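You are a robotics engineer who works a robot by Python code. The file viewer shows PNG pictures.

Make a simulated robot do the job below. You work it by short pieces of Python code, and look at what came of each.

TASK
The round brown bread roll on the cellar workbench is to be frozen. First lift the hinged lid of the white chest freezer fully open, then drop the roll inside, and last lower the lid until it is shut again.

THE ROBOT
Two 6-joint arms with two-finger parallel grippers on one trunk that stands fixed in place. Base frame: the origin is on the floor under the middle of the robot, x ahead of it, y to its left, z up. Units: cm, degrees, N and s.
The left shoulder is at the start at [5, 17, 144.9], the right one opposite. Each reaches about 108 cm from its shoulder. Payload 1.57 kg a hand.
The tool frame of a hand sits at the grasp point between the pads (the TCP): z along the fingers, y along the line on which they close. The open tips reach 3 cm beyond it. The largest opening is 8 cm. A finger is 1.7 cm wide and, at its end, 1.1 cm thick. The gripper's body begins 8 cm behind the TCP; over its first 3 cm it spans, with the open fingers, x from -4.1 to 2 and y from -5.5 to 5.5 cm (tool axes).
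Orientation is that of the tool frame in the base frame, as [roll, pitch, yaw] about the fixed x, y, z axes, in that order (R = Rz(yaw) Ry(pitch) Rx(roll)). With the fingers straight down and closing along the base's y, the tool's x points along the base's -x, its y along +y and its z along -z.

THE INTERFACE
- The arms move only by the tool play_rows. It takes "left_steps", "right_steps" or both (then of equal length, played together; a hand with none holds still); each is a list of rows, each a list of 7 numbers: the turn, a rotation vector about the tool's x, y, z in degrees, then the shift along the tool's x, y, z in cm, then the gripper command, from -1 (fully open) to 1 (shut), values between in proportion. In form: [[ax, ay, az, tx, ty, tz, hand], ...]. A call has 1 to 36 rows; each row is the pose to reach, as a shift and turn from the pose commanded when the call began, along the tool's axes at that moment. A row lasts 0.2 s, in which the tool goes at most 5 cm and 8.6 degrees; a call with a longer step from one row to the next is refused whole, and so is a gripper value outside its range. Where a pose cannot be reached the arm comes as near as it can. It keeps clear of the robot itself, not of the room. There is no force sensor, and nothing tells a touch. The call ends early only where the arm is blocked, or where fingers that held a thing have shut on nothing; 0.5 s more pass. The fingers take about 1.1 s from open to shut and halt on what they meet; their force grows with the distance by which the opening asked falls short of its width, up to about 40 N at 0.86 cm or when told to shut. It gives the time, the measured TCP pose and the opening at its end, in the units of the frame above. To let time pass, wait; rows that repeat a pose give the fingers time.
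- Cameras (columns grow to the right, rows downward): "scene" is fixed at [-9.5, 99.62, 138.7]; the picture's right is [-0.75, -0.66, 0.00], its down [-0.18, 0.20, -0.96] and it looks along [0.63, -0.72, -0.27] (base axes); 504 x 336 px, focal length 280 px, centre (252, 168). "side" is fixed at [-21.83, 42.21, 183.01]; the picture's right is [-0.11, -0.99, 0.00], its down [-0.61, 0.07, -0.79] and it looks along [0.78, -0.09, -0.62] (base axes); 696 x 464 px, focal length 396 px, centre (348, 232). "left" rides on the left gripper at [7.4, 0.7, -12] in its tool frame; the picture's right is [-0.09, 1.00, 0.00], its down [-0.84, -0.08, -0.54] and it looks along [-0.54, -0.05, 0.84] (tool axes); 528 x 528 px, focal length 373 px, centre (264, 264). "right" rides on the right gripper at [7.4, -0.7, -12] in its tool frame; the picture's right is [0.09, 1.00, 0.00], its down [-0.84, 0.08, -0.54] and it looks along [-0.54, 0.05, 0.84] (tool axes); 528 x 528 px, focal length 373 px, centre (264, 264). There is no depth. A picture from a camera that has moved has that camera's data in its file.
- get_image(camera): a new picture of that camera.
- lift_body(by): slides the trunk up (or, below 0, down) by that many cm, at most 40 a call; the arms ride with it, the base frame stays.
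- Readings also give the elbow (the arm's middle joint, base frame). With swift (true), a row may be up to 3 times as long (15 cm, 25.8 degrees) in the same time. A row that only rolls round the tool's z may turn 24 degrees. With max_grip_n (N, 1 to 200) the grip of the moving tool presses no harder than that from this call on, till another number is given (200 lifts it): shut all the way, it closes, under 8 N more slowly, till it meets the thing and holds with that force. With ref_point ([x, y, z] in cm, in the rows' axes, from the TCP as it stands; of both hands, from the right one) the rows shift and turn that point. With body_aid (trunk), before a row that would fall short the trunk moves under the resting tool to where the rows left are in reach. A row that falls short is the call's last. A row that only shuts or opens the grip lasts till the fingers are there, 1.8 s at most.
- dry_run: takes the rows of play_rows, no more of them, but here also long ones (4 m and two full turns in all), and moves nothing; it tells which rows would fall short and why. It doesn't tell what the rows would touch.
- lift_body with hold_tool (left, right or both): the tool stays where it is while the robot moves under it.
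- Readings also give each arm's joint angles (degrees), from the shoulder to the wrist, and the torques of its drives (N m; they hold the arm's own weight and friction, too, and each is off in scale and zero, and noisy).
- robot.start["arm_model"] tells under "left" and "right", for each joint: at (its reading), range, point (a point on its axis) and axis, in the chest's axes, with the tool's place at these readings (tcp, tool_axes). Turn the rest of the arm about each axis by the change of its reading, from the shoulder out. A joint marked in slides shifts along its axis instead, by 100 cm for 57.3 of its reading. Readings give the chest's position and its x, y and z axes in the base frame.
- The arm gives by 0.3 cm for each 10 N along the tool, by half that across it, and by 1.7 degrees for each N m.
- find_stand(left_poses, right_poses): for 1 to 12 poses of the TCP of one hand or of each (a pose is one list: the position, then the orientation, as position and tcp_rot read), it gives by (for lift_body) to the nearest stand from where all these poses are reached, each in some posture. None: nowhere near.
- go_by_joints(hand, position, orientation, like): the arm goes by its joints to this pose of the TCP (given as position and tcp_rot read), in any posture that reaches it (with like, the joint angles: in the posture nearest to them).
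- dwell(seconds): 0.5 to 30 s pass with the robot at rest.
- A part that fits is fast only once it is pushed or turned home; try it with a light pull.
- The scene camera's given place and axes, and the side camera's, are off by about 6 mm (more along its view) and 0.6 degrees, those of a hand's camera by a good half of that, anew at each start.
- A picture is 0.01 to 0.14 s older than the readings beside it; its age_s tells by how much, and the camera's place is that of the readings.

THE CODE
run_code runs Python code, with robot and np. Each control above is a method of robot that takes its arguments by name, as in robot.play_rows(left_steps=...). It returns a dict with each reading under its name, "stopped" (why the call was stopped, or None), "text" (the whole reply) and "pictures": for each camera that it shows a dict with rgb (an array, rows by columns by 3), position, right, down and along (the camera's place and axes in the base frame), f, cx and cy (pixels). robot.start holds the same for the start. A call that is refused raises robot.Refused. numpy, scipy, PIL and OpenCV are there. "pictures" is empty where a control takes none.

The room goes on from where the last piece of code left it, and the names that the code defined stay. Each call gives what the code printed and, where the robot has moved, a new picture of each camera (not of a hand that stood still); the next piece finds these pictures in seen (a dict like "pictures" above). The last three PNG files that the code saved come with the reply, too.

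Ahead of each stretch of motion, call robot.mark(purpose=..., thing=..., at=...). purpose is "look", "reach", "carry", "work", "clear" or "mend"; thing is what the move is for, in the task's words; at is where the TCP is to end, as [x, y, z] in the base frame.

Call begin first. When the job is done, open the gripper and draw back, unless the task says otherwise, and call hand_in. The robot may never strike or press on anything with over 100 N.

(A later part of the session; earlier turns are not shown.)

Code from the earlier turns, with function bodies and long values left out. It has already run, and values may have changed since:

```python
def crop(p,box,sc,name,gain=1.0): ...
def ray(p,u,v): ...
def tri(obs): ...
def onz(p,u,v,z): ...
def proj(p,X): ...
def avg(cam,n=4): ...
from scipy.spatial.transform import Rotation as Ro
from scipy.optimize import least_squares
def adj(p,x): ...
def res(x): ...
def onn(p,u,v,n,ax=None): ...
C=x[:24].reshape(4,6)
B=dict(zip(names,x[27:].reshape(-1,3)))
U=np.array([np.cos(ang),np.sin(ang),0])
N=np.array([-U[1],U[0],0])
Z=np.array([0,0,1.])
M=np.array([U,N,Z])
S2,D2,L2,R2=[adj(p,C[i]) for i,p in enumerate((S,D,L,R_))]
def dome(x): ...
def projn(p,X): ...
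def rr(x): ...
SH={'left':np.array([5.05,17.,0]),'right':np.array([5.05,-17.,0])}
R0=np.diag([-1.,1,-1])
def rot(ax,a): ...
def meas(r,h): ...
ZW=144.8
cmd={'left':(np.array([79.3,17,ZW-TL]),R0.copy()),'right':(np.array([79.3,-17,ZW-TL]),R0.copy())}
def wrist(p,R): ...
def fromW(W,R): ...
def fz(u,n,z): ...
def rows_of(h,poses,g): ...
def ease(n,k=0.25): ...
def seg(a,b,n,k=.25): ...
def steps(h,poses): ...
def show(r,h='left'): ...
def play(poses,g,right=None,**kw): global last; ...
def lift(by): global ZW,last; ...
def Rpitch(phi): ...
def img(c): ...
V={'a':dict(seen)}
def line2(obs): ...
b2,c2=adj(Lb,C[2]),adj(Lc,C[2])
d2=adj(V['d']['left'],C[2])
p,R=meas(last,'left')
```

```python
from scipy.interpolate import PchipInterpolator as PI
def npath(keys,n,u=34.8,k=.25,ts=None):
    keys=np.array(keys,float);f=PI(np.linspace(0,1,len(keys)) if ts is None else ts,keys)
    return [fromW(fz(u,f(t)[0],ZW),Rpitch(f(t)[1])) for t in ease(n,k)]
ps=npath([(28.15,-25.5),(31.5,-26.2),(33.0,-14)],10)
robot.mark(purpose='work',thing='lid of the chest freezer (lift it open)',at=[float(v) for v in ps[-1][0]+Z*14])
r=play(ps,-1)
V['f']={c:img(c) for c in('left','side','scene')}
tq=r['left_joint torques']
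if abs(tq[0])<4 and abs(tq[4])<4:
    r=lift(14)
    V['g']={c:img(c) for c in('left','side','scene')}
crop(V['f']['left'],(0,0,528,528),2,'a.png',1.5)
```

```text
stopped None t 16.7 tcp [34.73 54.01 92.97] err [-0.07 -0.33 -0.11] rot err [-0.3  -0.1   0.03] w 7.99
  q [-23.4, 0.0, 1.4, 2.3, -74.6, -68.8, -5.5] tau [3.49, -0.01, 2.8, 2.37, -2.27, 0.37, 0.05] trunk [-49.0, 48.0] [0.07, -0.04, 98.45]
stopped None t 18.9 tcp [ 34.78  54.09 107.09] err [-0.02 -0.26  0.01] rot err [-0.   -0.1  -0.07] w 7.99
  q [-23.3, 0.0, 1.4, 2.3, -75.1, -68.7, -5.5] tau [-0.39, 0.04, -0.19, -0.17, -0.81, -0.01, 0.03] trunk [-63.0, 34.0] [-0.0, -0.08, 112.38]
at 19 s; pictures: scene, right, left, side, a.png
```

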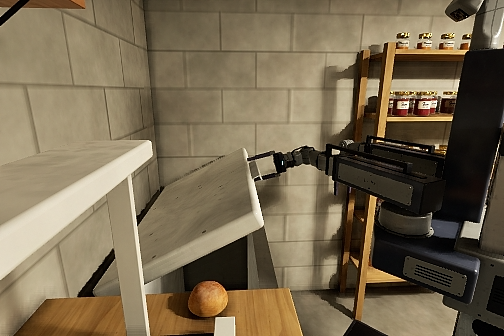

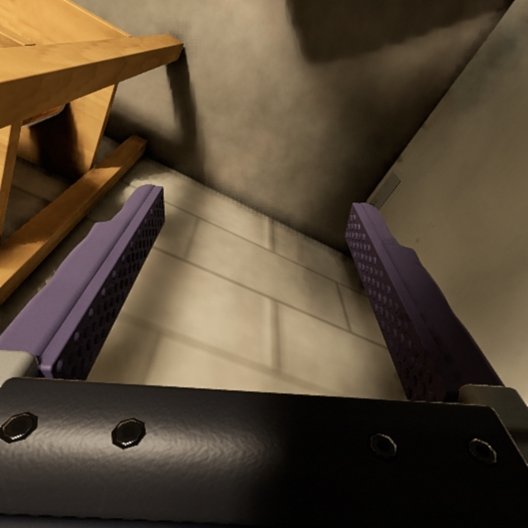

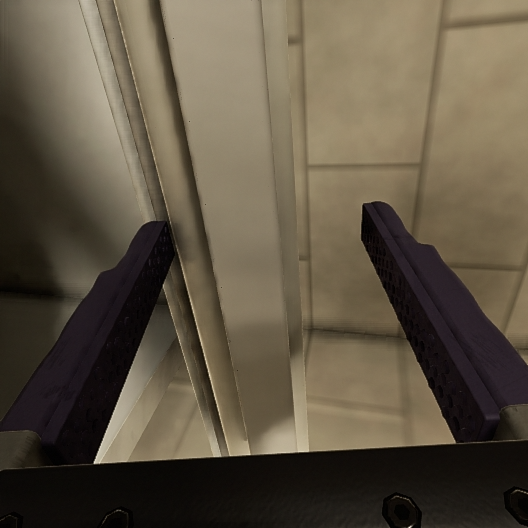

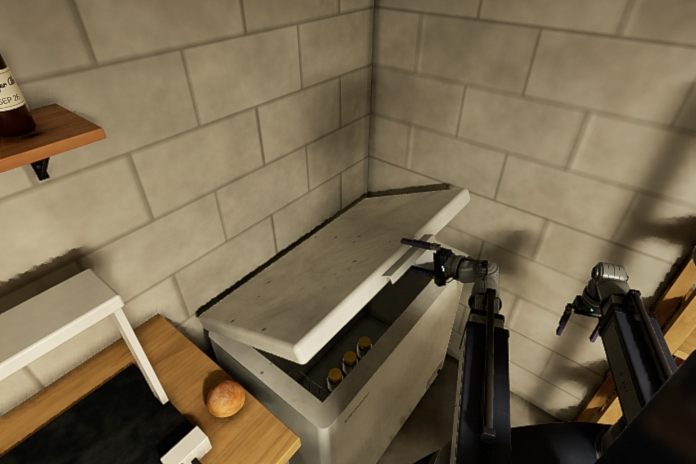

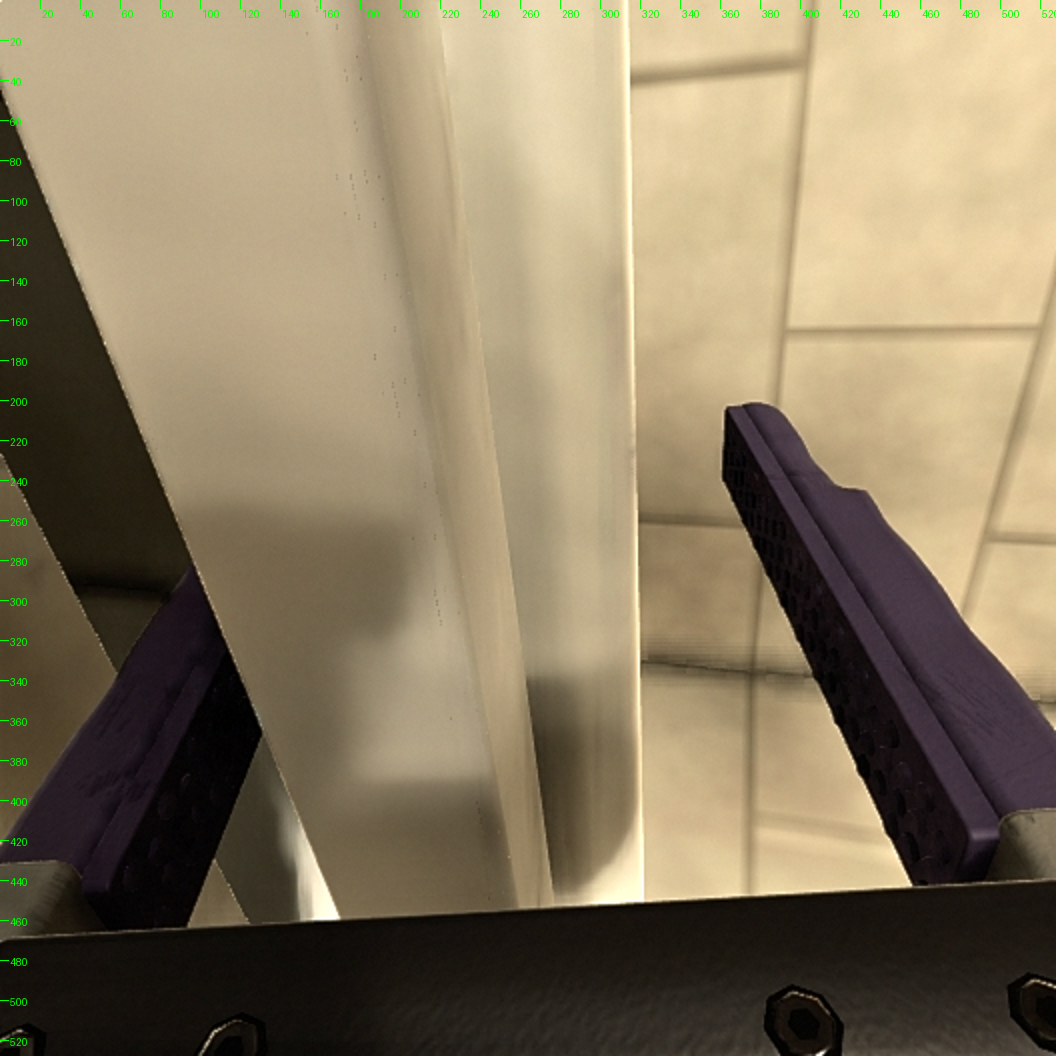

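```python
g=V['g']
crop(g['side'],(185,170,485,400),5,'a.png',1.5)
crop(g['scene'],(80,135,300,300),7,'b.png',1.4)
crop(g['left'],(60,0,380,300),4,'c.png',1.5)
def lidpt(X,th,H):
    h=fz(0,H[0],H[1]);return h+rot(U,-th)@(X-h)
for k in('spotA','spotB','spotC','spotD','spotI','hNo','hFo','hlip','lidNF'):
    X=lidpt(B[k],28,(103,80));print(k,proj(S2,X),proj(D2,X))
```

```text
spotA [152.3  254.68] [231.61 318.56]
spotB [201.87 228.49] [262.14 325.62]
spotC [150.06 232.96] [267.88 280.63]
spotD [218.73 183.69] [352.8 257.8]
spotI [230.81 169.08] [388.48 238.09]
hNo [257.68 170.94] [389.2  270.74]
hFo [253.05 157.01] [431.53 229.78]
hlip [260.29 176.46] [391.93 278.18]
lidNF [251.76 206.54] [293.   340.96]
at 19 s; pictures: a.png, b.png, c.png
```

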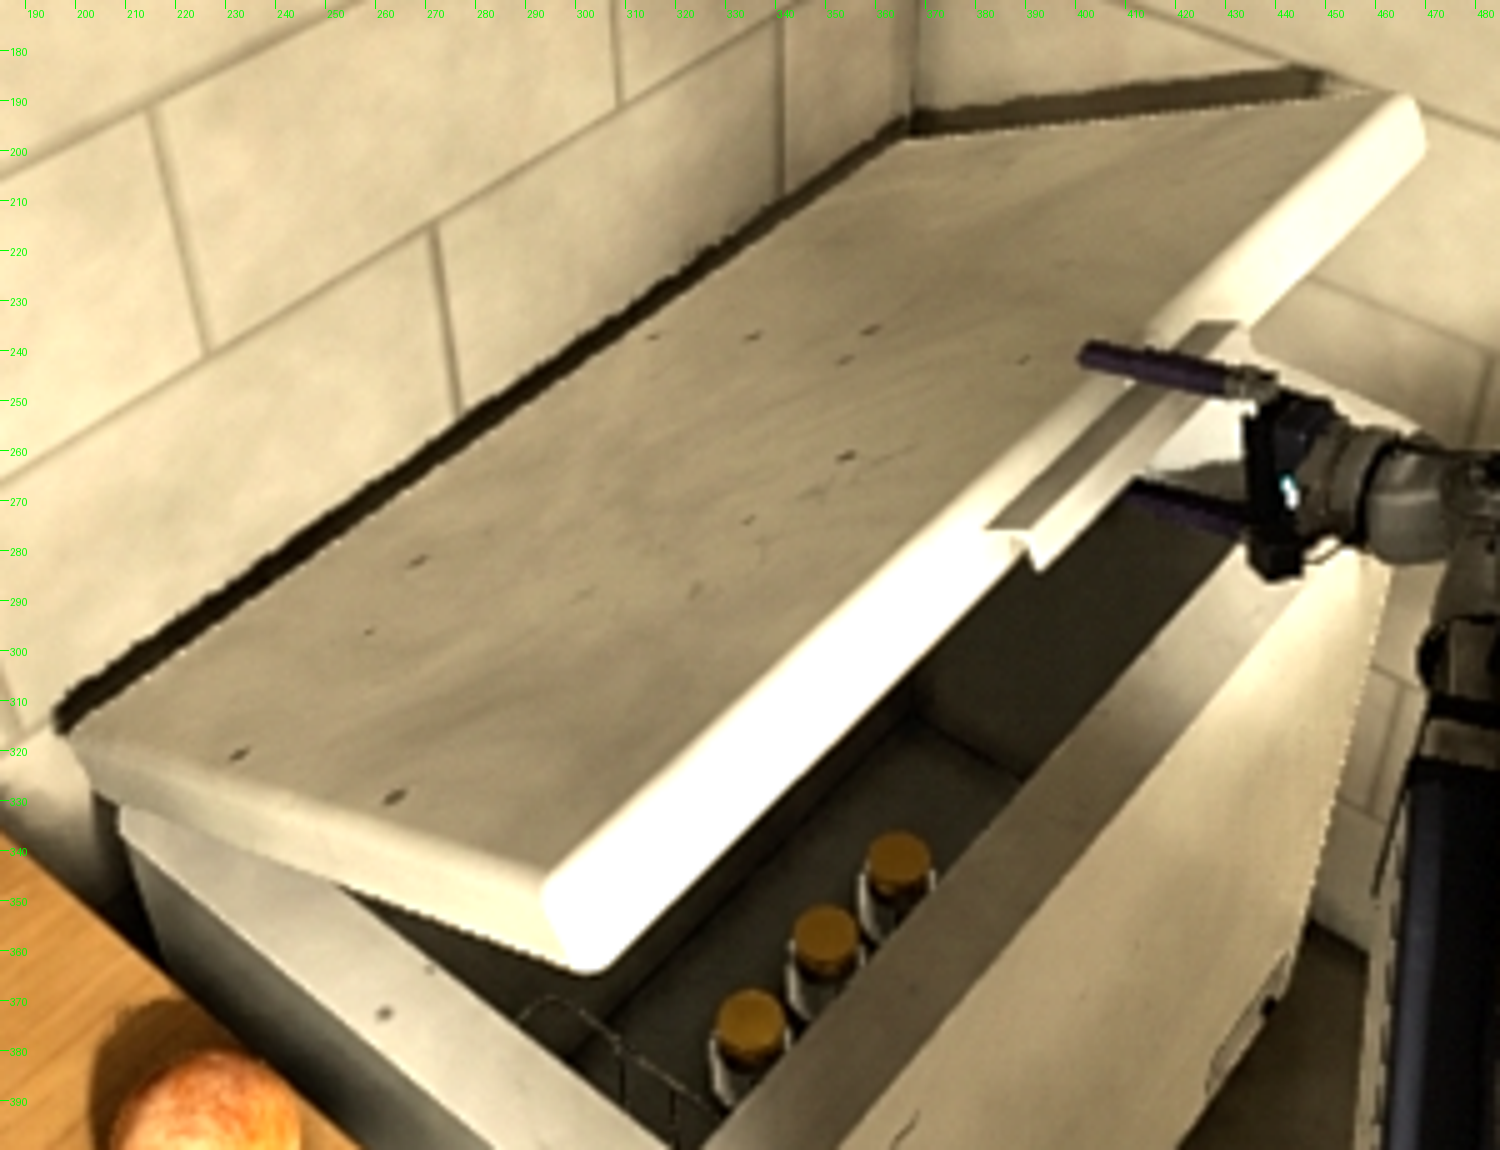

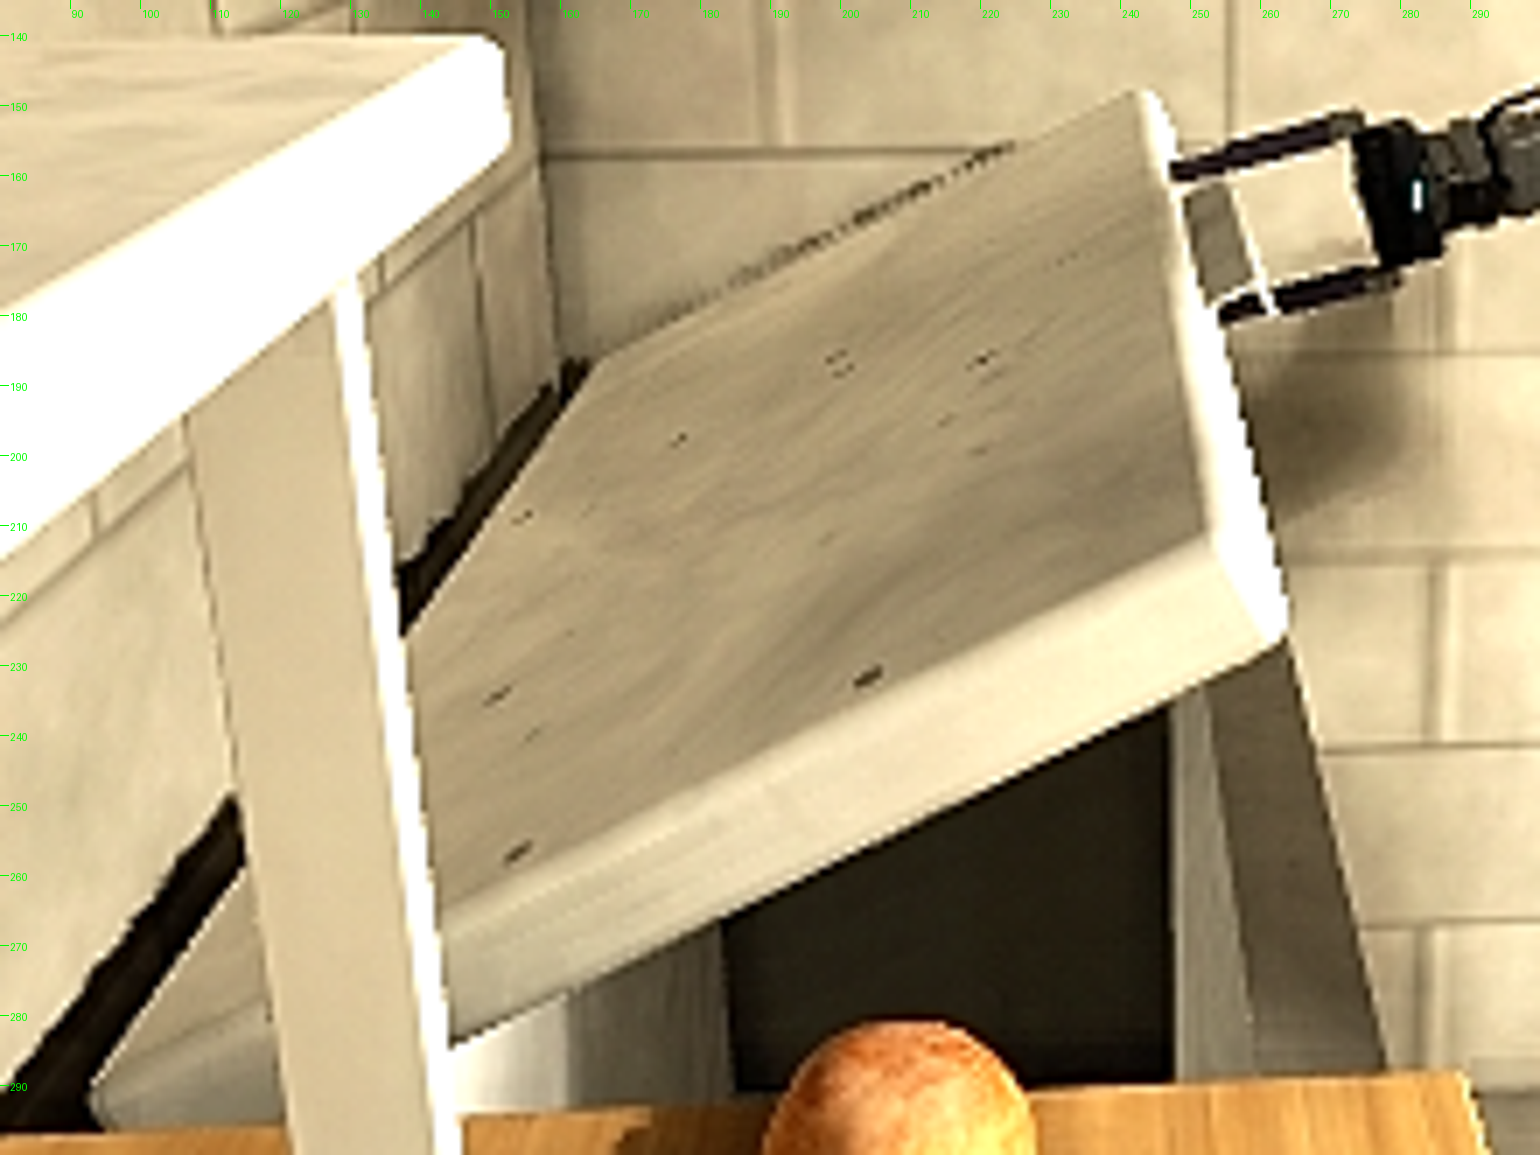

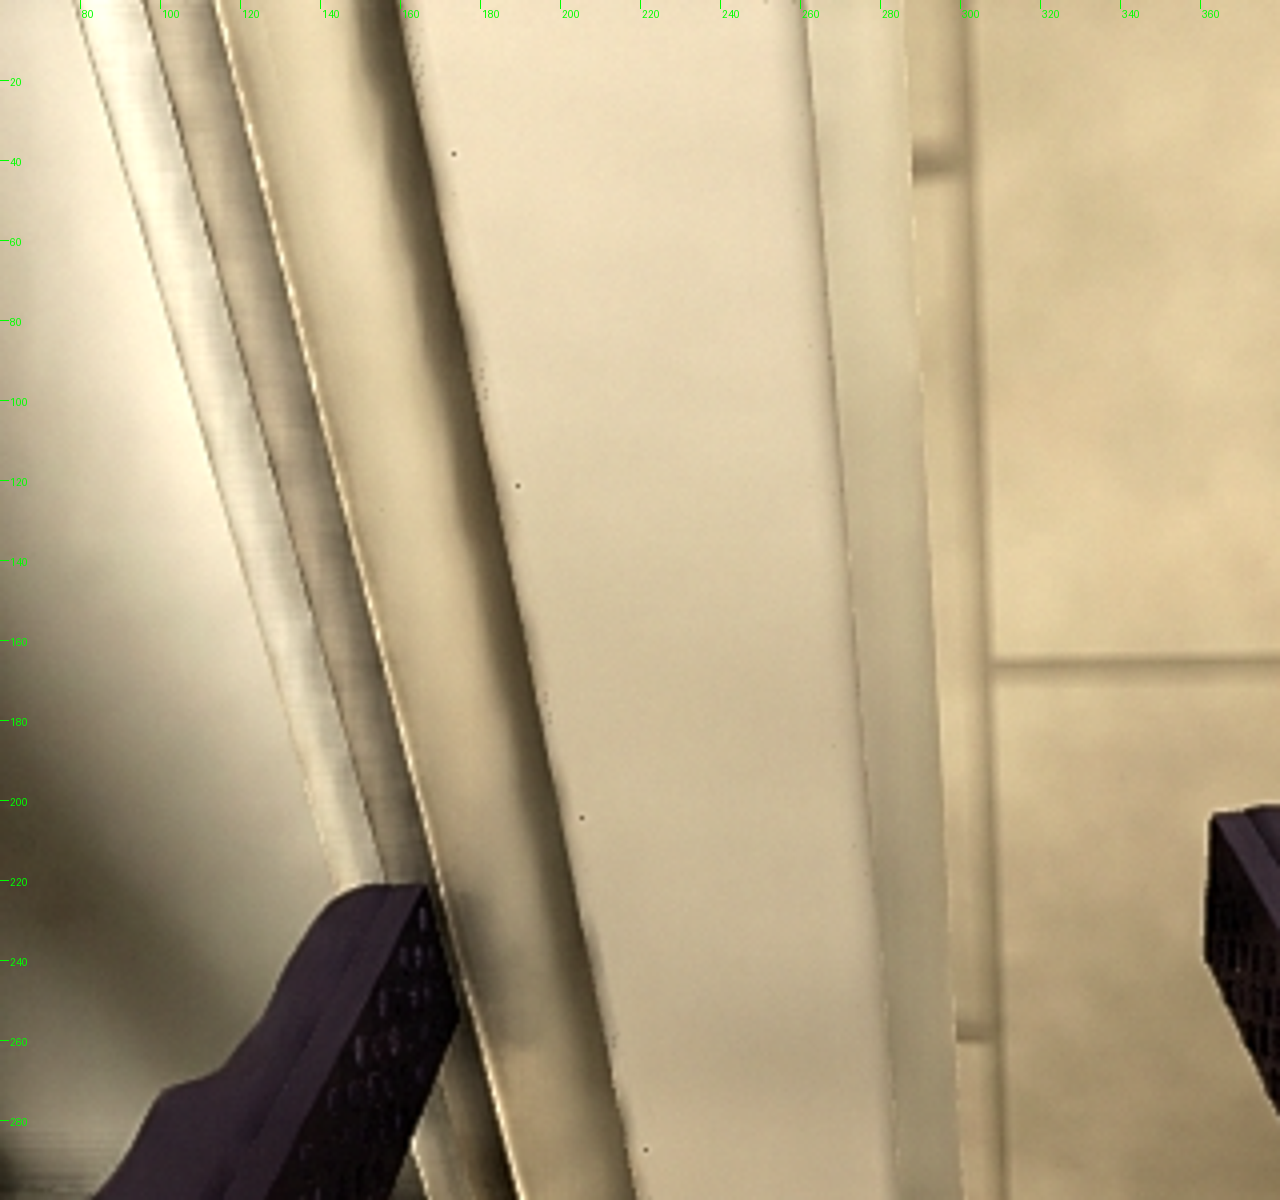

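```python
og=[(D2,'spotA',232.7,320.6),(D2,'spotB',263.8,329.3),(D2,'spotC',268.4,282),(D2,'spotD',354.3,261.2),(D2,'spotI',389.8,241.9),(D2,'spotE',315.8,237.2),(D2,'spotF',335.4,237.2),(D2,'spotG',359,235.9),(D2,'spotH',354.2,241.9),
(S2,'spotA',154,256.7),(S2,'spotB',204.1,231.6),(S2,'spotC',151,234.4),(S2,'spotD',220.3,186.4),(D2,'hNo',390.7,275.8),(S2,'hNo',259.3,175.3),(S2,'hFo',254.7,160.7)]
q=least_squares(lambda x:np.concatenate([proj(p,lidpt(B[k],x[0],x[1:]))-[u,v] for p,k,u,v in og]),[26,103,80]);print(q.x,q.cost)
H=q.x[1:];th=q.x[0]
p,R=meas(last,'left')
for t in([0,-4,3],[0,4,3]):print('tip in lid frame',M@lidpt(p+R@t,-th,H))
g2=adj(g['left'],C[2])
for nm,(n_,z_) in dict(lip=(46.35,80.8),liptop=(46.2,83.3),edge=(49.6,80),top=(49.6,85)).items():print(nm,proj(g2,lidpt(fz(34.8,n_,z_),th,H)))
for u,v in((166,215),(155,215),(142,215)):
    o,d=ray(g2,u,v);o2=lidpt(o,-th,H);d2_=rot(U,th)@d
    print([M@(o2+d2_*(z-o2[2])/d2_[2]) for z in(80,79)])
```

```text
[ 26.46 102.57  79.78] 0.7942656030047713
tip in lid frame [34.79 50.79 79.37]
tip in lid frame [34.78 49.07 87.18]
lip [207.81 289.88]
liptop [278.21 277.87]
edge [181.7  249.82]
top [296.43 228.09]
[array([32.02, 46.91, 80.  ]), array([36.24, 56.99, 79.  ])]
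[array([30.89, 44.34, 80.  ]), array([34.11, 52.13, 79.  ])]
[array([30.09, 42.5 , 80.  ]), array([32.6 , 48.67, 79.  ])]
at 19 s; pictures: none, as the robot has not moved
```

```python
from scipy.optimize import brentq
def lidxyz(th,r,h,u=34.8):
    t=np.radians(th);return fz(u,H[0]-r*np.cos(t)+h*np.sin(t),H[1]+r*np.sin(t)+h*np.cos(t))
def pushpose(th,r):
    nrm=rot(U,-th)@Z
    def W(phi):
        R=Rpitch(phi);a=R@[0,-4,25];b=R@[0,-4.95,24.75]
        return lidxyz(th,r,-.4-max(0,(b-a)@nrm))-a
    phi=brentq(lambda f:W(f)[2]-ZW,-40,80)
    return fromW(W(phi),Rpitch(phi))
ps=[pushpose(26.6+t*(66-26.6),51.6-1.0*min(1,t*3)) for t in ease(22)]
print(steps('left',ps),M@cmd['left'][0],M@ps[0][0],M@ps[-1][0])
print(robot.dry_run(left_steps=rows_of('left',ps+[pushpose(t,50.3) for t in range(68,94,2)],-1))['text'])
robot.mark(purpose='work',thing='lid of the chest freezer (lift it open)',at=[float(v) for v in ps[-1][0]])
r=play(ps,-1)
```

```text
(np.float64(1.9276570853373414), np.float64(3.8940305008009513)) [ 34.8   54.35 107.08] [ 34.8   54.37 107.28] [ 34.8   76.7  126.87]
every row is in reach
stopped None t 23.5 tcp [ 34.84  76.42 126.82] err [ 0.04 -0.28 -0.05] rot err [-0.01 -0.2  -0.27] w 7.94
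  q [0.7, 0.0, 5.9, 6.7, -141.4, -57.2, 34.3] tau [3.46, 0.0, 2.24, 1.6, -0.08, -0.36, -0.03] trunk [-63.0, 34.0] [0.01, -0.1, 112.37]
at 24 s; pictures: scene, left, side
```

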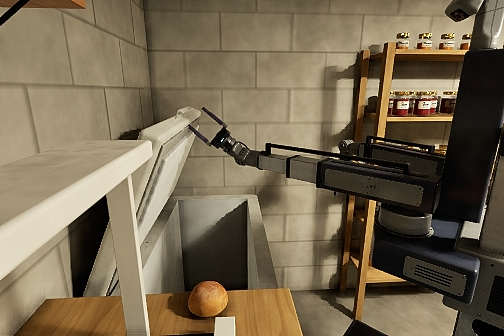

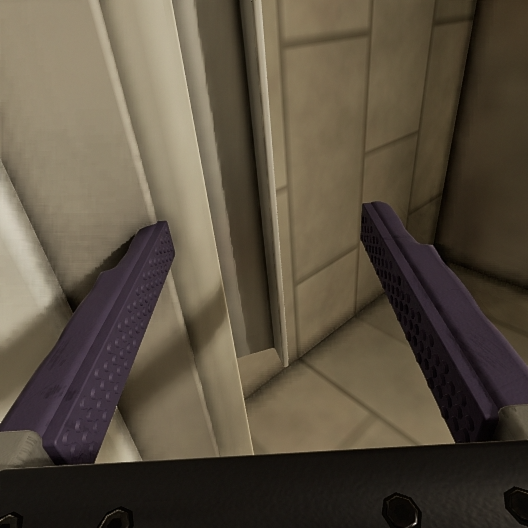

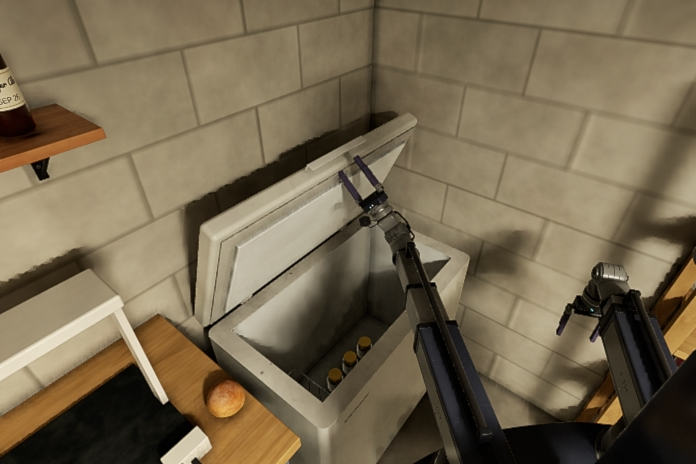

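```python
robot.mark(purpose='work',thing='lid of the chest freezer (ease it to its stop)',at=[float(v) for v in pushpose(85,50.6)[0]])
th=66
while th<91:
    th+=1.8
    ps=[pushpose(th,50.6)]
    last=robot.play_rows(left_steps=rows_of('left',ps,-1));cmd['left']=ps[-1]
    p,R=meas(last,'left');tq=last['left_joint torques']
    print(round(th,1),last['clock'],M@(p-cmd['left'][0]),tq,last['left_grip_width'],last['stopped'])
    if last['stopped'] or abs(tq[0])>6 or abs(tq[2])>9 or np.linalg.norm(p-cmd['left'][0])>.65 or last['left_grip_width']<7.5:break
```

```text
67.8 24.1 [-0.08 -0.35  0.1 ] [2.39, -0.02, 0.82, 0.63, -0.3, -0.9, -0.16] 8.0 None
69.6 24.9 [-0.09 -0.17  0.02] [0.85, 0.01, 1.15, 0.97, -0.28, -0.46, -0.07] 7.99 None
71.4 26.1 [ 0.02 -0.11  0.05] [-0.31, -0.02, 0.27, 0.07, -0.46, -0.46, 0.03] 8.0 None
73.2 26.7 [ 0.13 -0.23  0.05] [1.46, -0.04, 0.58, 0.57, -0.24, -0.41, -0.03] 8.0 None
75.0 27.3 [ 0.01 -0.16 -0.05] [2.53, -0.02, -0.54, -0.44, -0.31, -0.74, -0.06] 8.0 None
76.8 27.9 [-0.25 -0.2   0.01] [0.23, -0.02, 1.11, 0.84, -0.54, -0.36, 0.06] 8.0 None
78.6 28.5 [-0.04 -0.13  0.03] [0.15, 0.0, 0.74, 0.88, -0.38, -0.29, -0.01] 8.0 None
80.4 29.1 [-0.04 -0.57  0.  ] [1.79, 0.01, 6.73, 5.78, -0.35, 0.1, 0.03] 7.98 None
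82.2 29.8 [-0.03 -1.89 -0.16] [11.37, -0.02, 30.45, 26.16, 0.26, 1.89, 0.16] 7.79 None
at 30 s; pictures: scene, left, side
```

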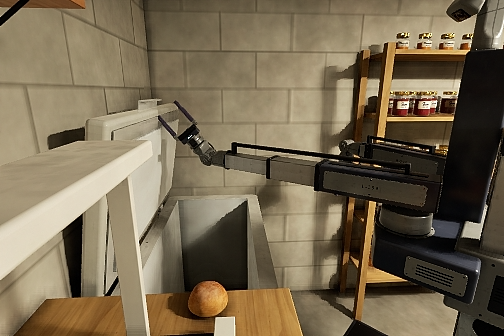

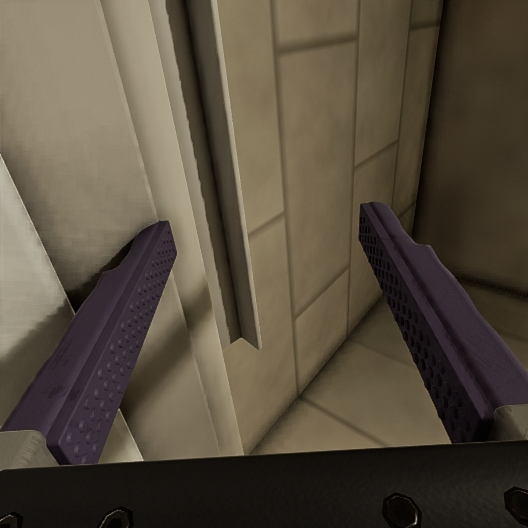

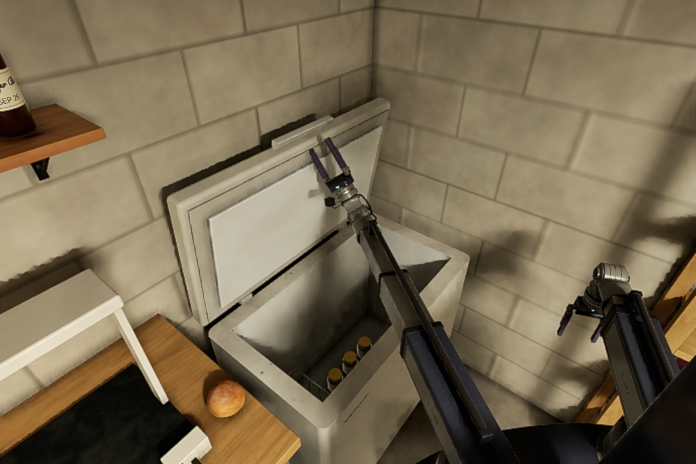

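```python
def handpts(w=8):
    P=[]
    for sg in(1,-1):
        for z in np.linspace(-8,3,12):
            t=1.1 if z>-1 else 1.7
            P+=[[x,sg*(w/2+y),z] for x in(-.85,.85) for y in(0,t)]
    nf=len(P)
    P+=[[x,y,z] for x in(-4.1,-1,2) for y in np.linspace(-5.5,5.5,7) for z in(-8,-11)]
    P+=[[7.4+a,.7+b,-12.5+c] for a in(-2,2) for b in(-2,2) for c in(-2,2)]
    P+=[[4.3*np.cos(a),4.3*np.sin(a),z] for a in np.linspace(0,6.28,9) for z in(-14,-18,-22,-25)]
    return np.array(P,float),nf
def boxd(P,lo,hi):
    d=np.maximum(np.array(lo)-P,P-np.array(hi));return np.linalg.norm(np.maximum(d,0),axis=1)+np.minimum(d.max(1),0)
def tolid(P,th):
    h=fz(0,*H);return (h+(P-h)@rot(U,th).T)@M.T
def lidd(P,th):
    Q=tolid(P,th);return np.minimum.reduce([boxd(Q,(-10,49.5,79.4),(80,102,85.2)),boxd(Q,(22.8,46.2,80.8),(46.6,50,83.35)),boxd(Q,(-3,56.5,77.8),(73,95,80))])
def clear(pose,th=80,w=8):
    P,nf=handpts(w);P=pose[0]+P@pose[1].T;Q=P@M.T
    return np.array([lidd(P,th).min(),boxd(Q,(-100,50,0),(-18.2,110,90.1)).min(),boxd(Q,(-100,76.5,90),(-31.8,87,131.5)).min(),boxd(Q,(-50,63.5,90),(-31.8,68,95.5)).min(),(109.7-Q[:,1]).min(),Q[:,2].min()])
def fk(yaw,Ln,j5,j6,j7,zw=None):
    Ry=rot(Z,yaw);R=Ry@rot([-1,0,0],j5)@rot([0,-1,0],j6+90)@rot(Z,j7)@R0
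    return fromW(SH['left']+Ry[:,0]*Ln+Z*(ZW if zw is None else zw),R)
def ik(pose,sg=-1):
    W=wrist(*pose)-SH['left'];yaw=np.degrees(np.arctan2(W[1],W[0]));Rl=rot(Z,-yaw)@pose[1];z=Rl[:,2]
    j6=sg*np.degrees(np.arccos(np.clip(z[0],-1,1)));j5=np.degrees(np.arctan2(sg*z[1],sg*z[2]))
    R7=(rot([-1,0,0],j5)@rot([0,-1,0],j6+90)).T@Rl@R0
    return np.array([yaw,np.hypot(*W[:2]),j5,j6,np.degrees(np.arctan2(R7[1,0],R7[0,0]))])
print(ik(cmd['left']),last['left_joint angles'])
Rdn=np.array([-N,-U,-Z]).T
goalA=fromW(fz(6,65,ZW),rot(Z,0)@Rdn)
qa,qb=ik(cmd['left']),ik(goalA);print(qb)
n=22;e=ease(n);ps=[]
W0=M@wrist(*cmd['left'])
for t in e:
    Wq=(1-t)**2*W0+2*t*(1-t)*np.array([32,64,ZW])+t*t*np.array([6,65,ZW])
    q=qa+(qb-qa)*t**1.3;q[:2]=ik(fromW(fz(*Wq),Rdn))[:2]
    ps.append(fk(*q))
print(steps('left',ps))
for p in ps[::2]:print(M@p[0],clear(p))
```

```text
[   9.44   74.68 -156.    -60.24   48.11] [8.4, 0.0, 9.1, 9.9, -153.8, -59.7, 46.0]
[ 28.53  51.51  -0.   -90.    16.33]
(np.float64(4.788511720939325), np.float64(11.890988548175237))
[ 34.72  89.71 129.83] [ -2.06  51.47  57.14  62.81  14.12 107.4 ]
[ 33.62  89.05 129.5 ] [ -1.32  50.74  56.38  61.92  14.79 107.37]
[ 30.36  88.2  128.22] [ -0.16  48.63  54.23  59.61  15.68 107.33]
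[ 24.67  87.44 125.03] [ -0.19  45.06  50.68  55.92  16.6  107.39]
[ 18.45  86.47 120.01] [  2.13  40.22  46.64  50.82  17.92 107.45]
[ 12.52  84.56 113.37] [  5.92  35.6   39.75  45.88  20.44 106.35]
[  7.75  81.22 105.81] [ 11.54  27.47  34.17  38.95  24.67 100.48]
[ 4.86 76.41 98.52] [18.51 19.59 30.78 32.23 30.57 92.99]
[ 4.27 70.77 92.92] [23.51 16.67 30.6  30.27 37.03 88.05]
[ 5.16 66.86 90.74] [24.89 17.84 32.63 31.46 39.42 86.93]
[ 5.9  65.19 90.4 ] [24.64 18.47 33.15 32.02 40.34 87.31]
at 30 s; pictures: none, as the robot has not moved
```

```python
def retime(f,vmax=3.6,wmax=7.6,k=.2,nmin=3):
    ts=np.linspace(0,1,401);P=[f(t) for t in ts]
    c=np.r_[0,np.cumsum([max(np.linalg.norm(b[0]-a[0])/vmax,np.degrees(Ro.from_matrix(a[1].T@b[1]).magnitude())/wmax,1e-9) for a,b in zip(P,P[1:])])]
    n=max(nmin,int(np.ceil(c[-1]/(1-k))));tt=np.interp(ease(n,k)*c[-1],c,ts)
    return [f(t) for t in tt],tt
def sm(t,a=0,b=1):
    t=np.clip((t-a)/(b-a),0,1);return t*t*(3-2*t)
def f(t):
    Wq=(1-t)**3*W0+3*t*(1-t)**2*np.array([35,62,ZW])+3*t*t*(1-t)*np.array([20,64,ZW])+t**3*np.array([6,65,ZW])
    q=qa+(qb-qa)*sm(t,.06,1);q[:2]=ik(fromW(fz(*Wq),Rdn))[:2]
    return fk(*q)
ps,tt=retime(f,k=.15);print(len(ps),steps('left',ps))
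cl=np.array([clear(p) for p in ps]);print(cl[:,0])
if cl[5:,0].min()>2:
    robot.mark(purpose='clear',thing='open lid of the chest freezer',at=[float(v) for v in ps[-1][0]])
    r=play(ps,-1)
    V['h']={c:img(c) for c in('left','side','scene')}
    crop(V['h']['left'],(0,0,528,528),2,'a.png',2.2)
    crop(V['h']['side'],(200,200,480,440),5,'b.png',2.2)
```

```text
26 (np.float64(3.450819881153851), np.float64(7.514063585542205))
[-1.73 -0.39  1.76  3.42  3.07  3.04  3.57  4.24  5.1   6.19  7.5   9.05
 10.81 12.77 14.89 16.9  18.88 20.97 22.38 23.52 24.68 25.43 25.09 24.8
 24.64 24.6 ]
Traceback (most recent call last):
  File "code24", line 16, in <module>
    r=play(ps,-1)
  File "code11", line 31, in play
    if 'every row is in reach' not in t: raise RuntimeError(t)
                                         ^^^^^^^^^^^^^^^^^^^^^
RuntimeError: left hand would fall short: row 16, 17, 18, 19, 20, 21, 22, 23, 24, 25, 26 (row 16: the arm can't take that pose from this posture; short by 2.6 cm and 8.0 degrees; no clear posture reaches the last pose from here; with body_aid the robot looks for a place from which the rows are in reach)
at 30 s; pictures: scene, side
```

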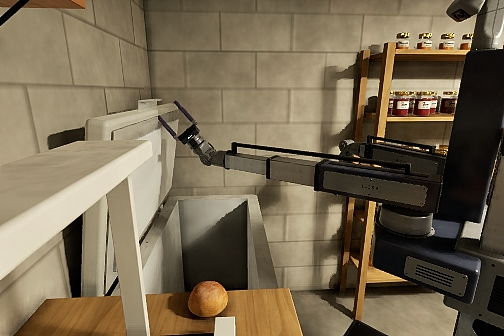

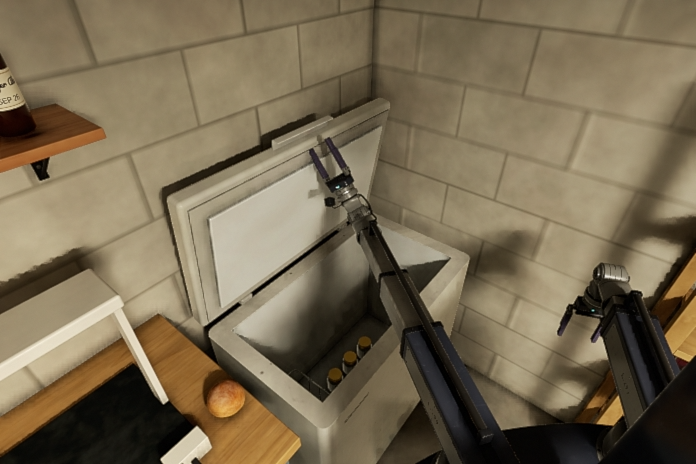

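```python
save=cmd['left']
show(last)
cmd['left']=meas(last,'left');print('meas base:',robot.dry_run(left_steps=rows_of('left',ps,-1))['text'][:260])
cmd['left']=save
for dz in(-.4,-.2,.15,.3,.5):
    print(dz,robot.dry_run(left_steps=rows_of('left',[(p+Z*dz*t,R) for (p,R),t in zip(ps,tt)],-1))['text'][:260])
for dz in(-2,2):print(dz,robot.dry_run(left_steps=rows_of('left',[(save[0]+Z*dz,save[1])],-1))['text'][:160])
```

```text
stopped None t 29.8 tcp [ 34.77  87.94 129.69] err [-0.03 -1.89 -0.16] rot err [-1.57 -0.2   0.33] w 7.79
  q [8.4, 0.0, 9.1, 9.9, -153.8, -59.7, 46.0] tau [11.37, -0.02, 30.45, 26.16, 0.26, 1.89, 0.16] trunk [-63.0, 34.0] [-0.25, -0.38, 112.49]
meas base: every row is in reach
-0.4 every row is in reach
-0.2 every row is in reach
0.15 left hand would fall short: row 14, 15, 16, 17, 18, 19, 20, 21, 22, 23, 24, 25, 26 (row 14: the arm can't take that pose from this posture; short by 1.8 cm and 5.0 degrees; no clear posture reaches the last pose from here; with body_aid the robot looks for a p
0.3 left hand would fall short: row 13, 14, 15, 16, 17, 18, 19, 20, 21, 22, 23, 24, 25, 26 (row 13: the arm can't take that pose from this posture; short by 1.9 cm and 5.0 degrees; no clear posture reaches the last pose from here; with body_aid the robot looks for
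0.5 left hand would fall short: row 8, 10, 11, 12, 13, 14, 15, 16, 17, 18, 19, 20, 21, 22, 23, 24, 25, 26 (row 8: the arm can't take that pose from this posture; short by 1.0 cm and 3.0 degrees; no clear posture reaches the last pose from here; it does with the to
-2 left hand would fall short: row 1 (row 1: the arm can't take that pose from this posture; short by 1.7 cm and 0.0 degrees; no clear posture reaches the last pos
2 left hand would fall short: row 1 (row 1: the arm can't take that pose from this posture; short by 2.2 cm and 0.0 degrees; no clear posture reaches the last pos
at 30 s; pictures: scene, side
```

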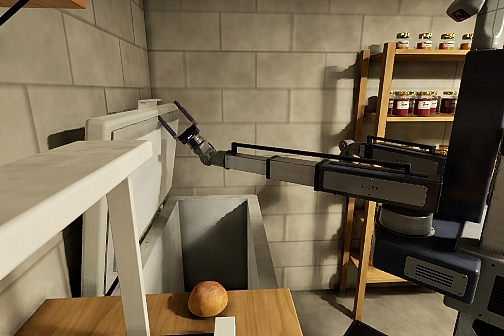

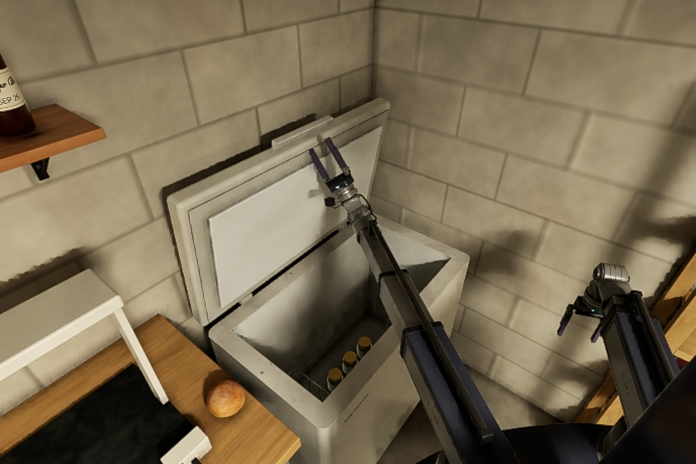

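```python
import re
def zoff(pose):
    o=[]
    for dz in(-2,2):
        t=robot.dry_run(left_steps=rows_of('left',[(pose[0]+Z*dz,pose[1])],-1))['text']
        m=re.search(r'short by ([\d.]+) cm and ([\d.]+)',t);o.append((float(m.group(1)),float(m.group(2))))
    return o
for du,dn in((0,0),(0,-15),(0,-30),(0,-45),(-25,0),(15,0),(0,10)):
    print(du,dn,zoff((save[0]+U*du+N*dn,save[1])))
print(last['chest axes'])
for dn in(-15,-30,-50):
    print(dn,[ (dz,'every' in robot.dry_run(left_steps=rows_of('left',[(save[0]+N*dn+Z*dz,save[1])],-1))['text']) for dz in(-1.8,-1.5,-1.2,-.9,-.6,-.3,0,.3)])
```

```text
0 0 [(1.7, 0.0), (2.2, 0.0)]
0 -15 [(11.4, 0.0), (15.2, 0.0)]
0 -30 [(22.6, 0.0), (29.0, 0.0)]
0 -45 [(33.7, 0.0), (43.9, 0.0)]
-25 0 [(18.8, 0.0), (24.0, 0.0)]
15 0 [(11.4, 0.0), (15.2, 0.0)]
0 10 [(8.0, 0.0), (10.2, 0.0)]
[[1.0, -0.0005, 0.0014], [0.0005, 1.0, 0.002], [-0.0014, -0.002, 1.0]]
-15 [(-1.8, False), (-1.5, False), (-1.2, False), (-0.9, False), (-0.6, False), (-0.3, True), (0, True), (0.3, False)]
-30 [(-1.8, False), (-1.5, False), (-1.2, False), (-0.9, False), (-0.6, False), (-0.3, True), (0, True), (0.3, False)]
-50 [(-1.8, False), (-1.5, False), (-1.2, False), (-0.9, False), (-0.6, False), (-0.3, True), (0, True), (0.3, False)]
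at 30 s; pictures: scene, side
```

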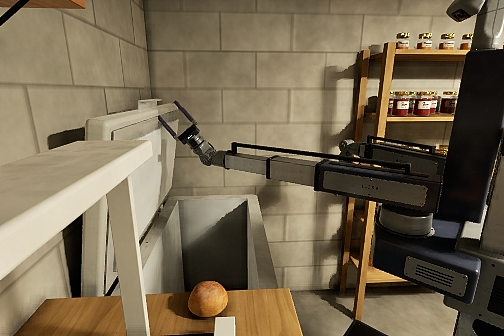

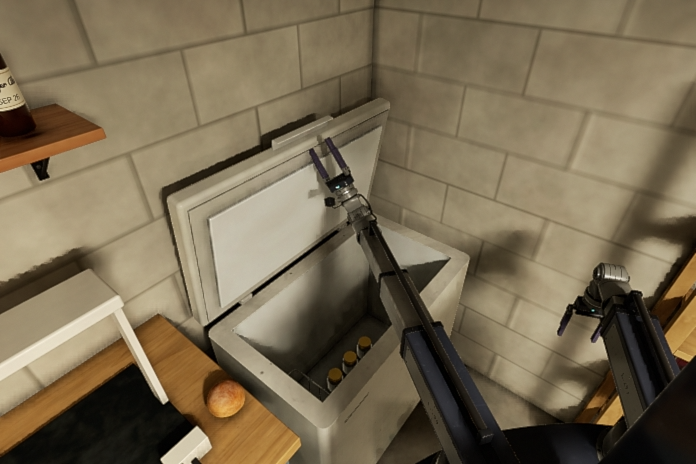

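```python
def fit_z(poses,g):
    n=len(poses);w=np.minimum(1,np.arange(1,n+1)/min(n,3));ok=[]
    for dz in np.arange(-.6,.61,.1):
        if 'every row' in robot.dry_run(left_steps=rows_of('left',[(p+Z*dz*t,R) for (p,R),t in zip(poses,w)],g))['text']:ok.append(dz)
    print('z window',np.array(ok))
    dz=np.mean(ok) if ok else 0
    return [(p+Z*dz*t,R) for (p,R),t in zip(poses,w)]
robot.mark(purpose='clear',thing='open lid of the chest freezer',at=[float(v) for v in ps[-1][0]])
r=play(fit_z(ps,-1),-1)
V['h']={c:img(c) for c in('left','side','scene')}
crop(V['h']['left'],(0,0,528,528),2,'a.png',2.2)
crop(V['h']['side'],(200,200,480,440),5,'b.png',2.2)
```

```text
z window [-0.4 -0.3 -0.2 -0.1]
stopped None t 35.4 tcp [ 5.99 64.87 90.37] err [-0.01 -0.13  0.22] rot err [ 0.1  -0.2   0.13] w 7.96
  q [28.5, 0.0, 2.9, 3.6, 0.2, -89.9, 16.4] tau [-0.48, 0.03, -0.26, -0.27, -0.07, 0.05, 0.03] trunk [-63.0, 34.0] [-0.1, 0.05, 112.5]
at 35 s; pictures: scene, left, side, a.png, b.png
```

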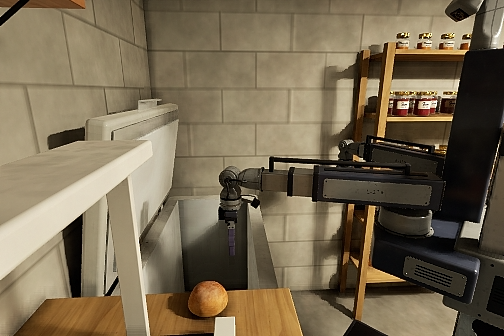

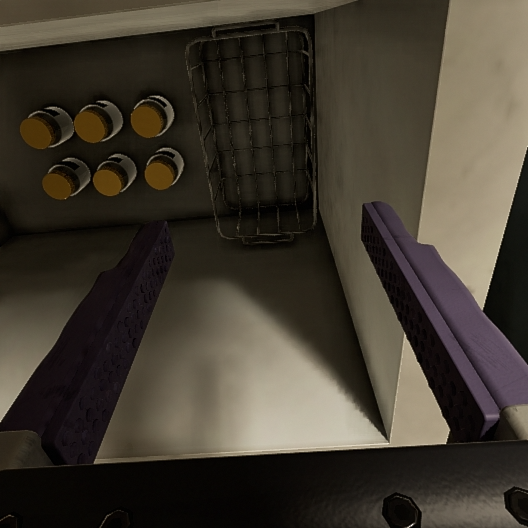

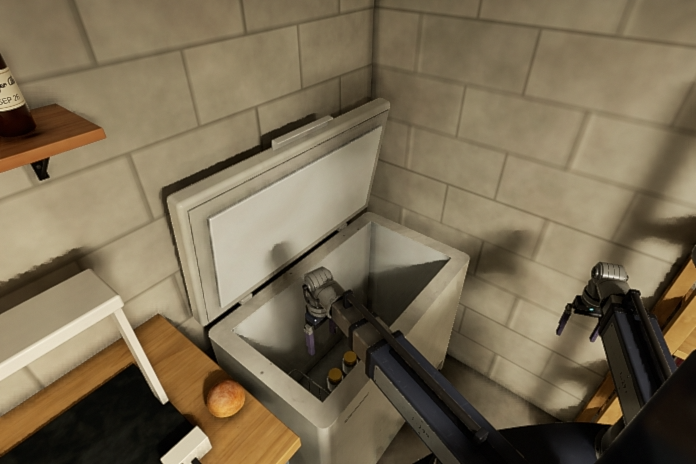

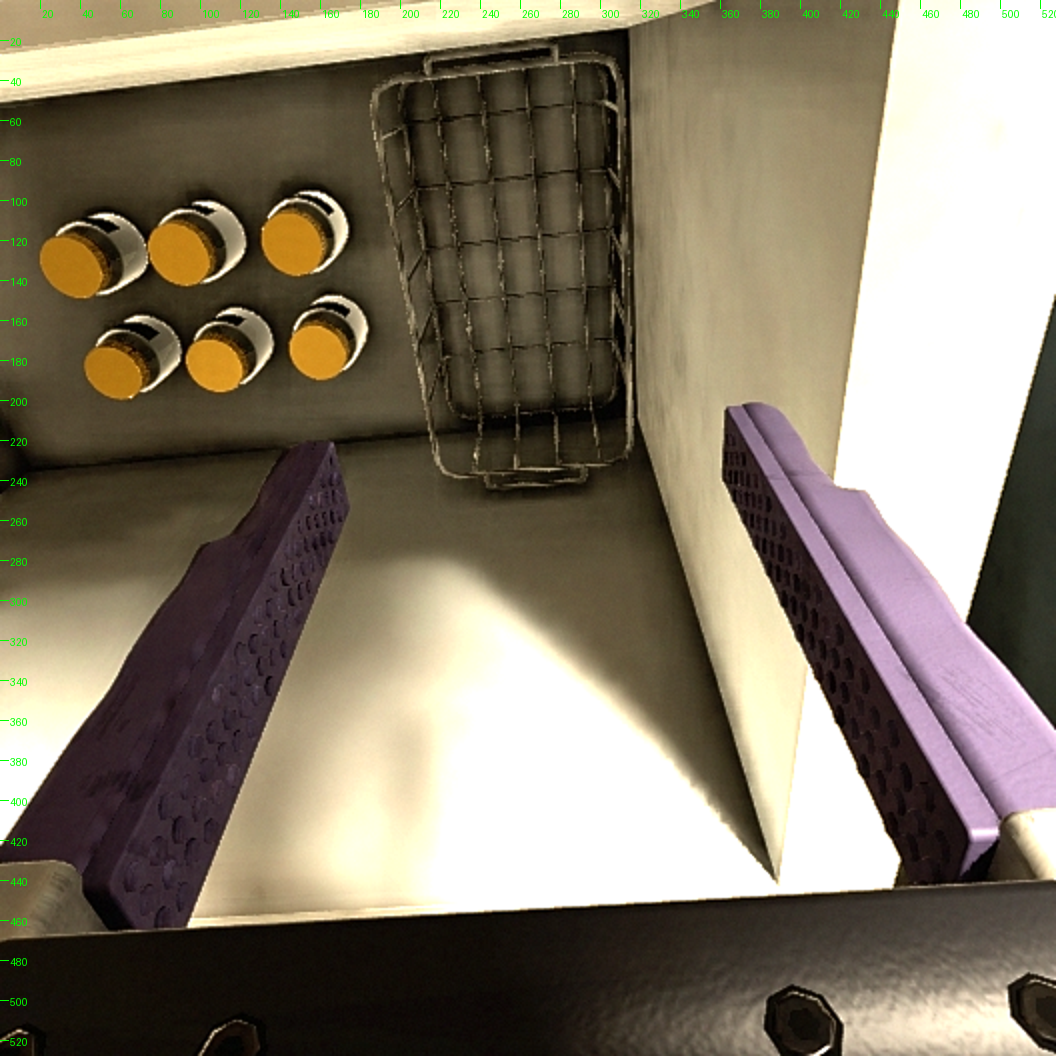

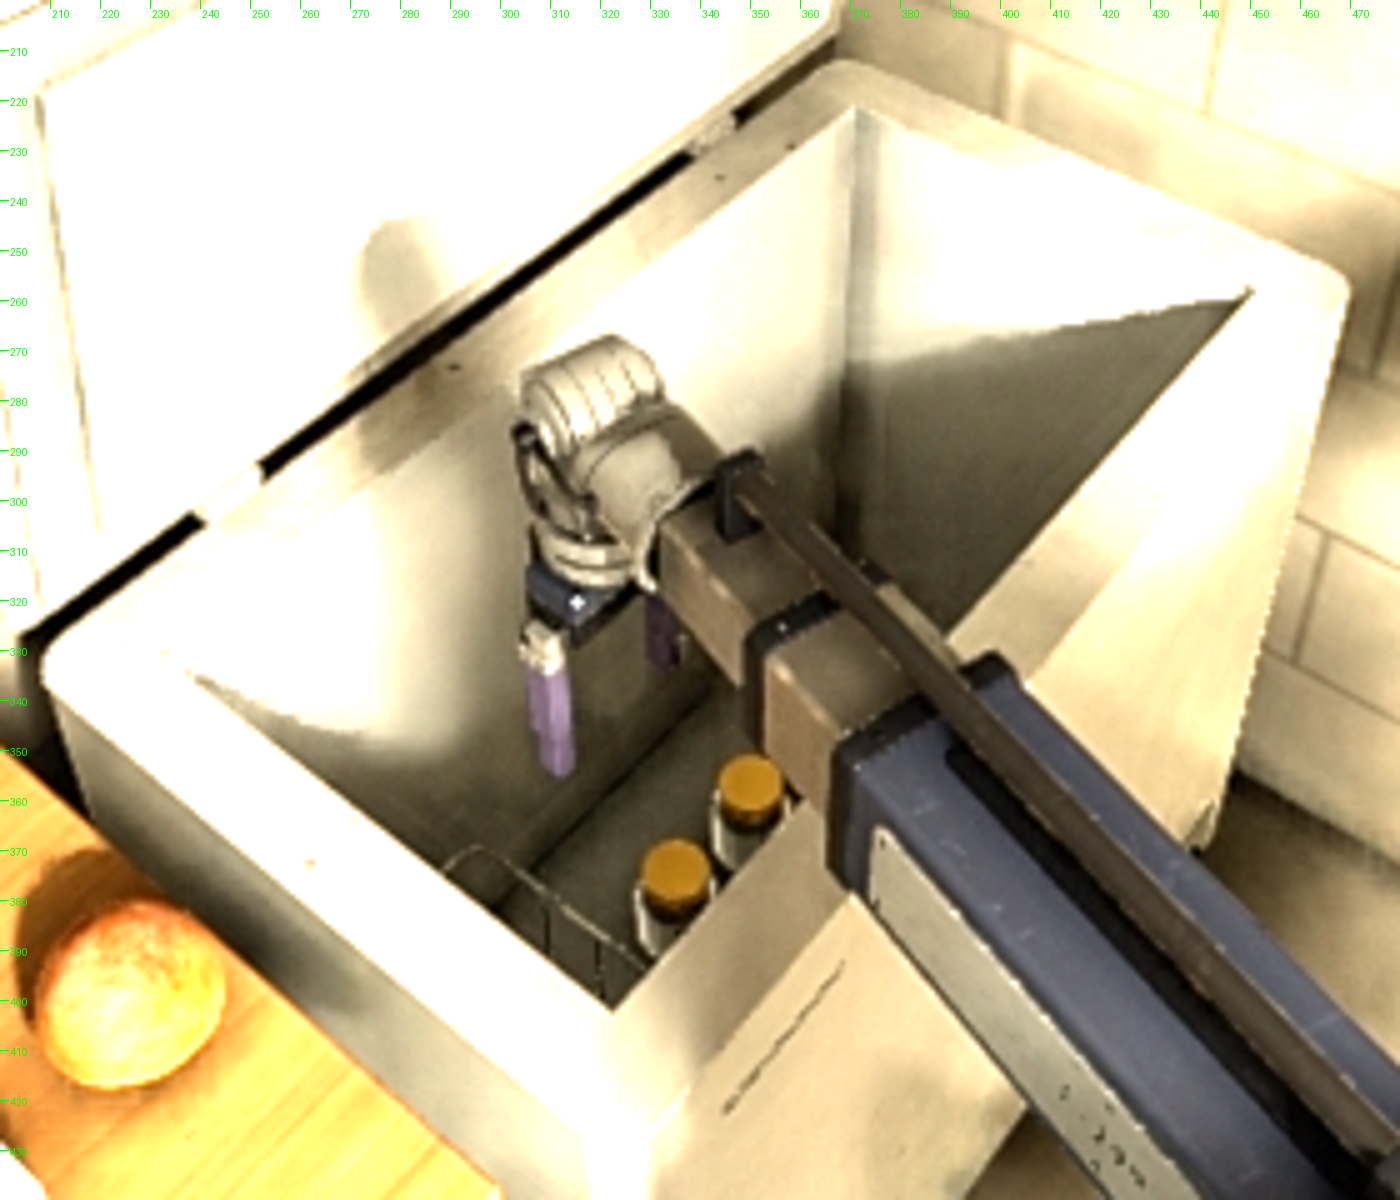

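```python
robot.mark(purpose='reach',thing='round brown bread roll',at=[float(v) for v in fz(-23.05,69.95,96)])
lift(12.5)
V['i']={c:img(c) for c in('left',)}
ps=seg(cmd['left'],fromW(fz(-23.05,70.0,ZW-.1),Rdn),12)
r=play(fit_z(ps,-1),-1)
V['j']={c:img(c) for c in('left','scene','side')};rj=r
crop(V['j']['left'],(140,50,400,290),5,'a.png',1.2)
```

```text
stopped None t 37.2 tcp [  6.01  64.82 102.88] err [ 0.01 -0.18  0.23] rot err [ 0.1  -0.1   0.13] w 7.96
  q [28.5, 0.0, 2.9, 3.6, 0.1, -89.9, 16.5] tau [0.34, 0.04, 0.24, -0.22, 0.01, 0.0, -0.02] trunk [-75.5, 21.5] [0.06, 0.1, 125.01]
z window [-0.2 -0.1 -0.   0.1]
stopped None t 40.0 tcp [-23.11  69.73 102.86] err [-0.06 -0.27  0.11] rot err [ 0.1  -0.2   0.13] w 7.96
  q [60.0, 0.0, 4.3, 4.9, 0.2, -89.9, -15.1] tau [0.42, 0.0, 0.34, 0.15, -0.09, 0.05, -0.04] trunk [-75.5, 21.5] [0.03, 0.14, 125.03]
at 40 s; pictures: scene, right, left, side, a.png
```

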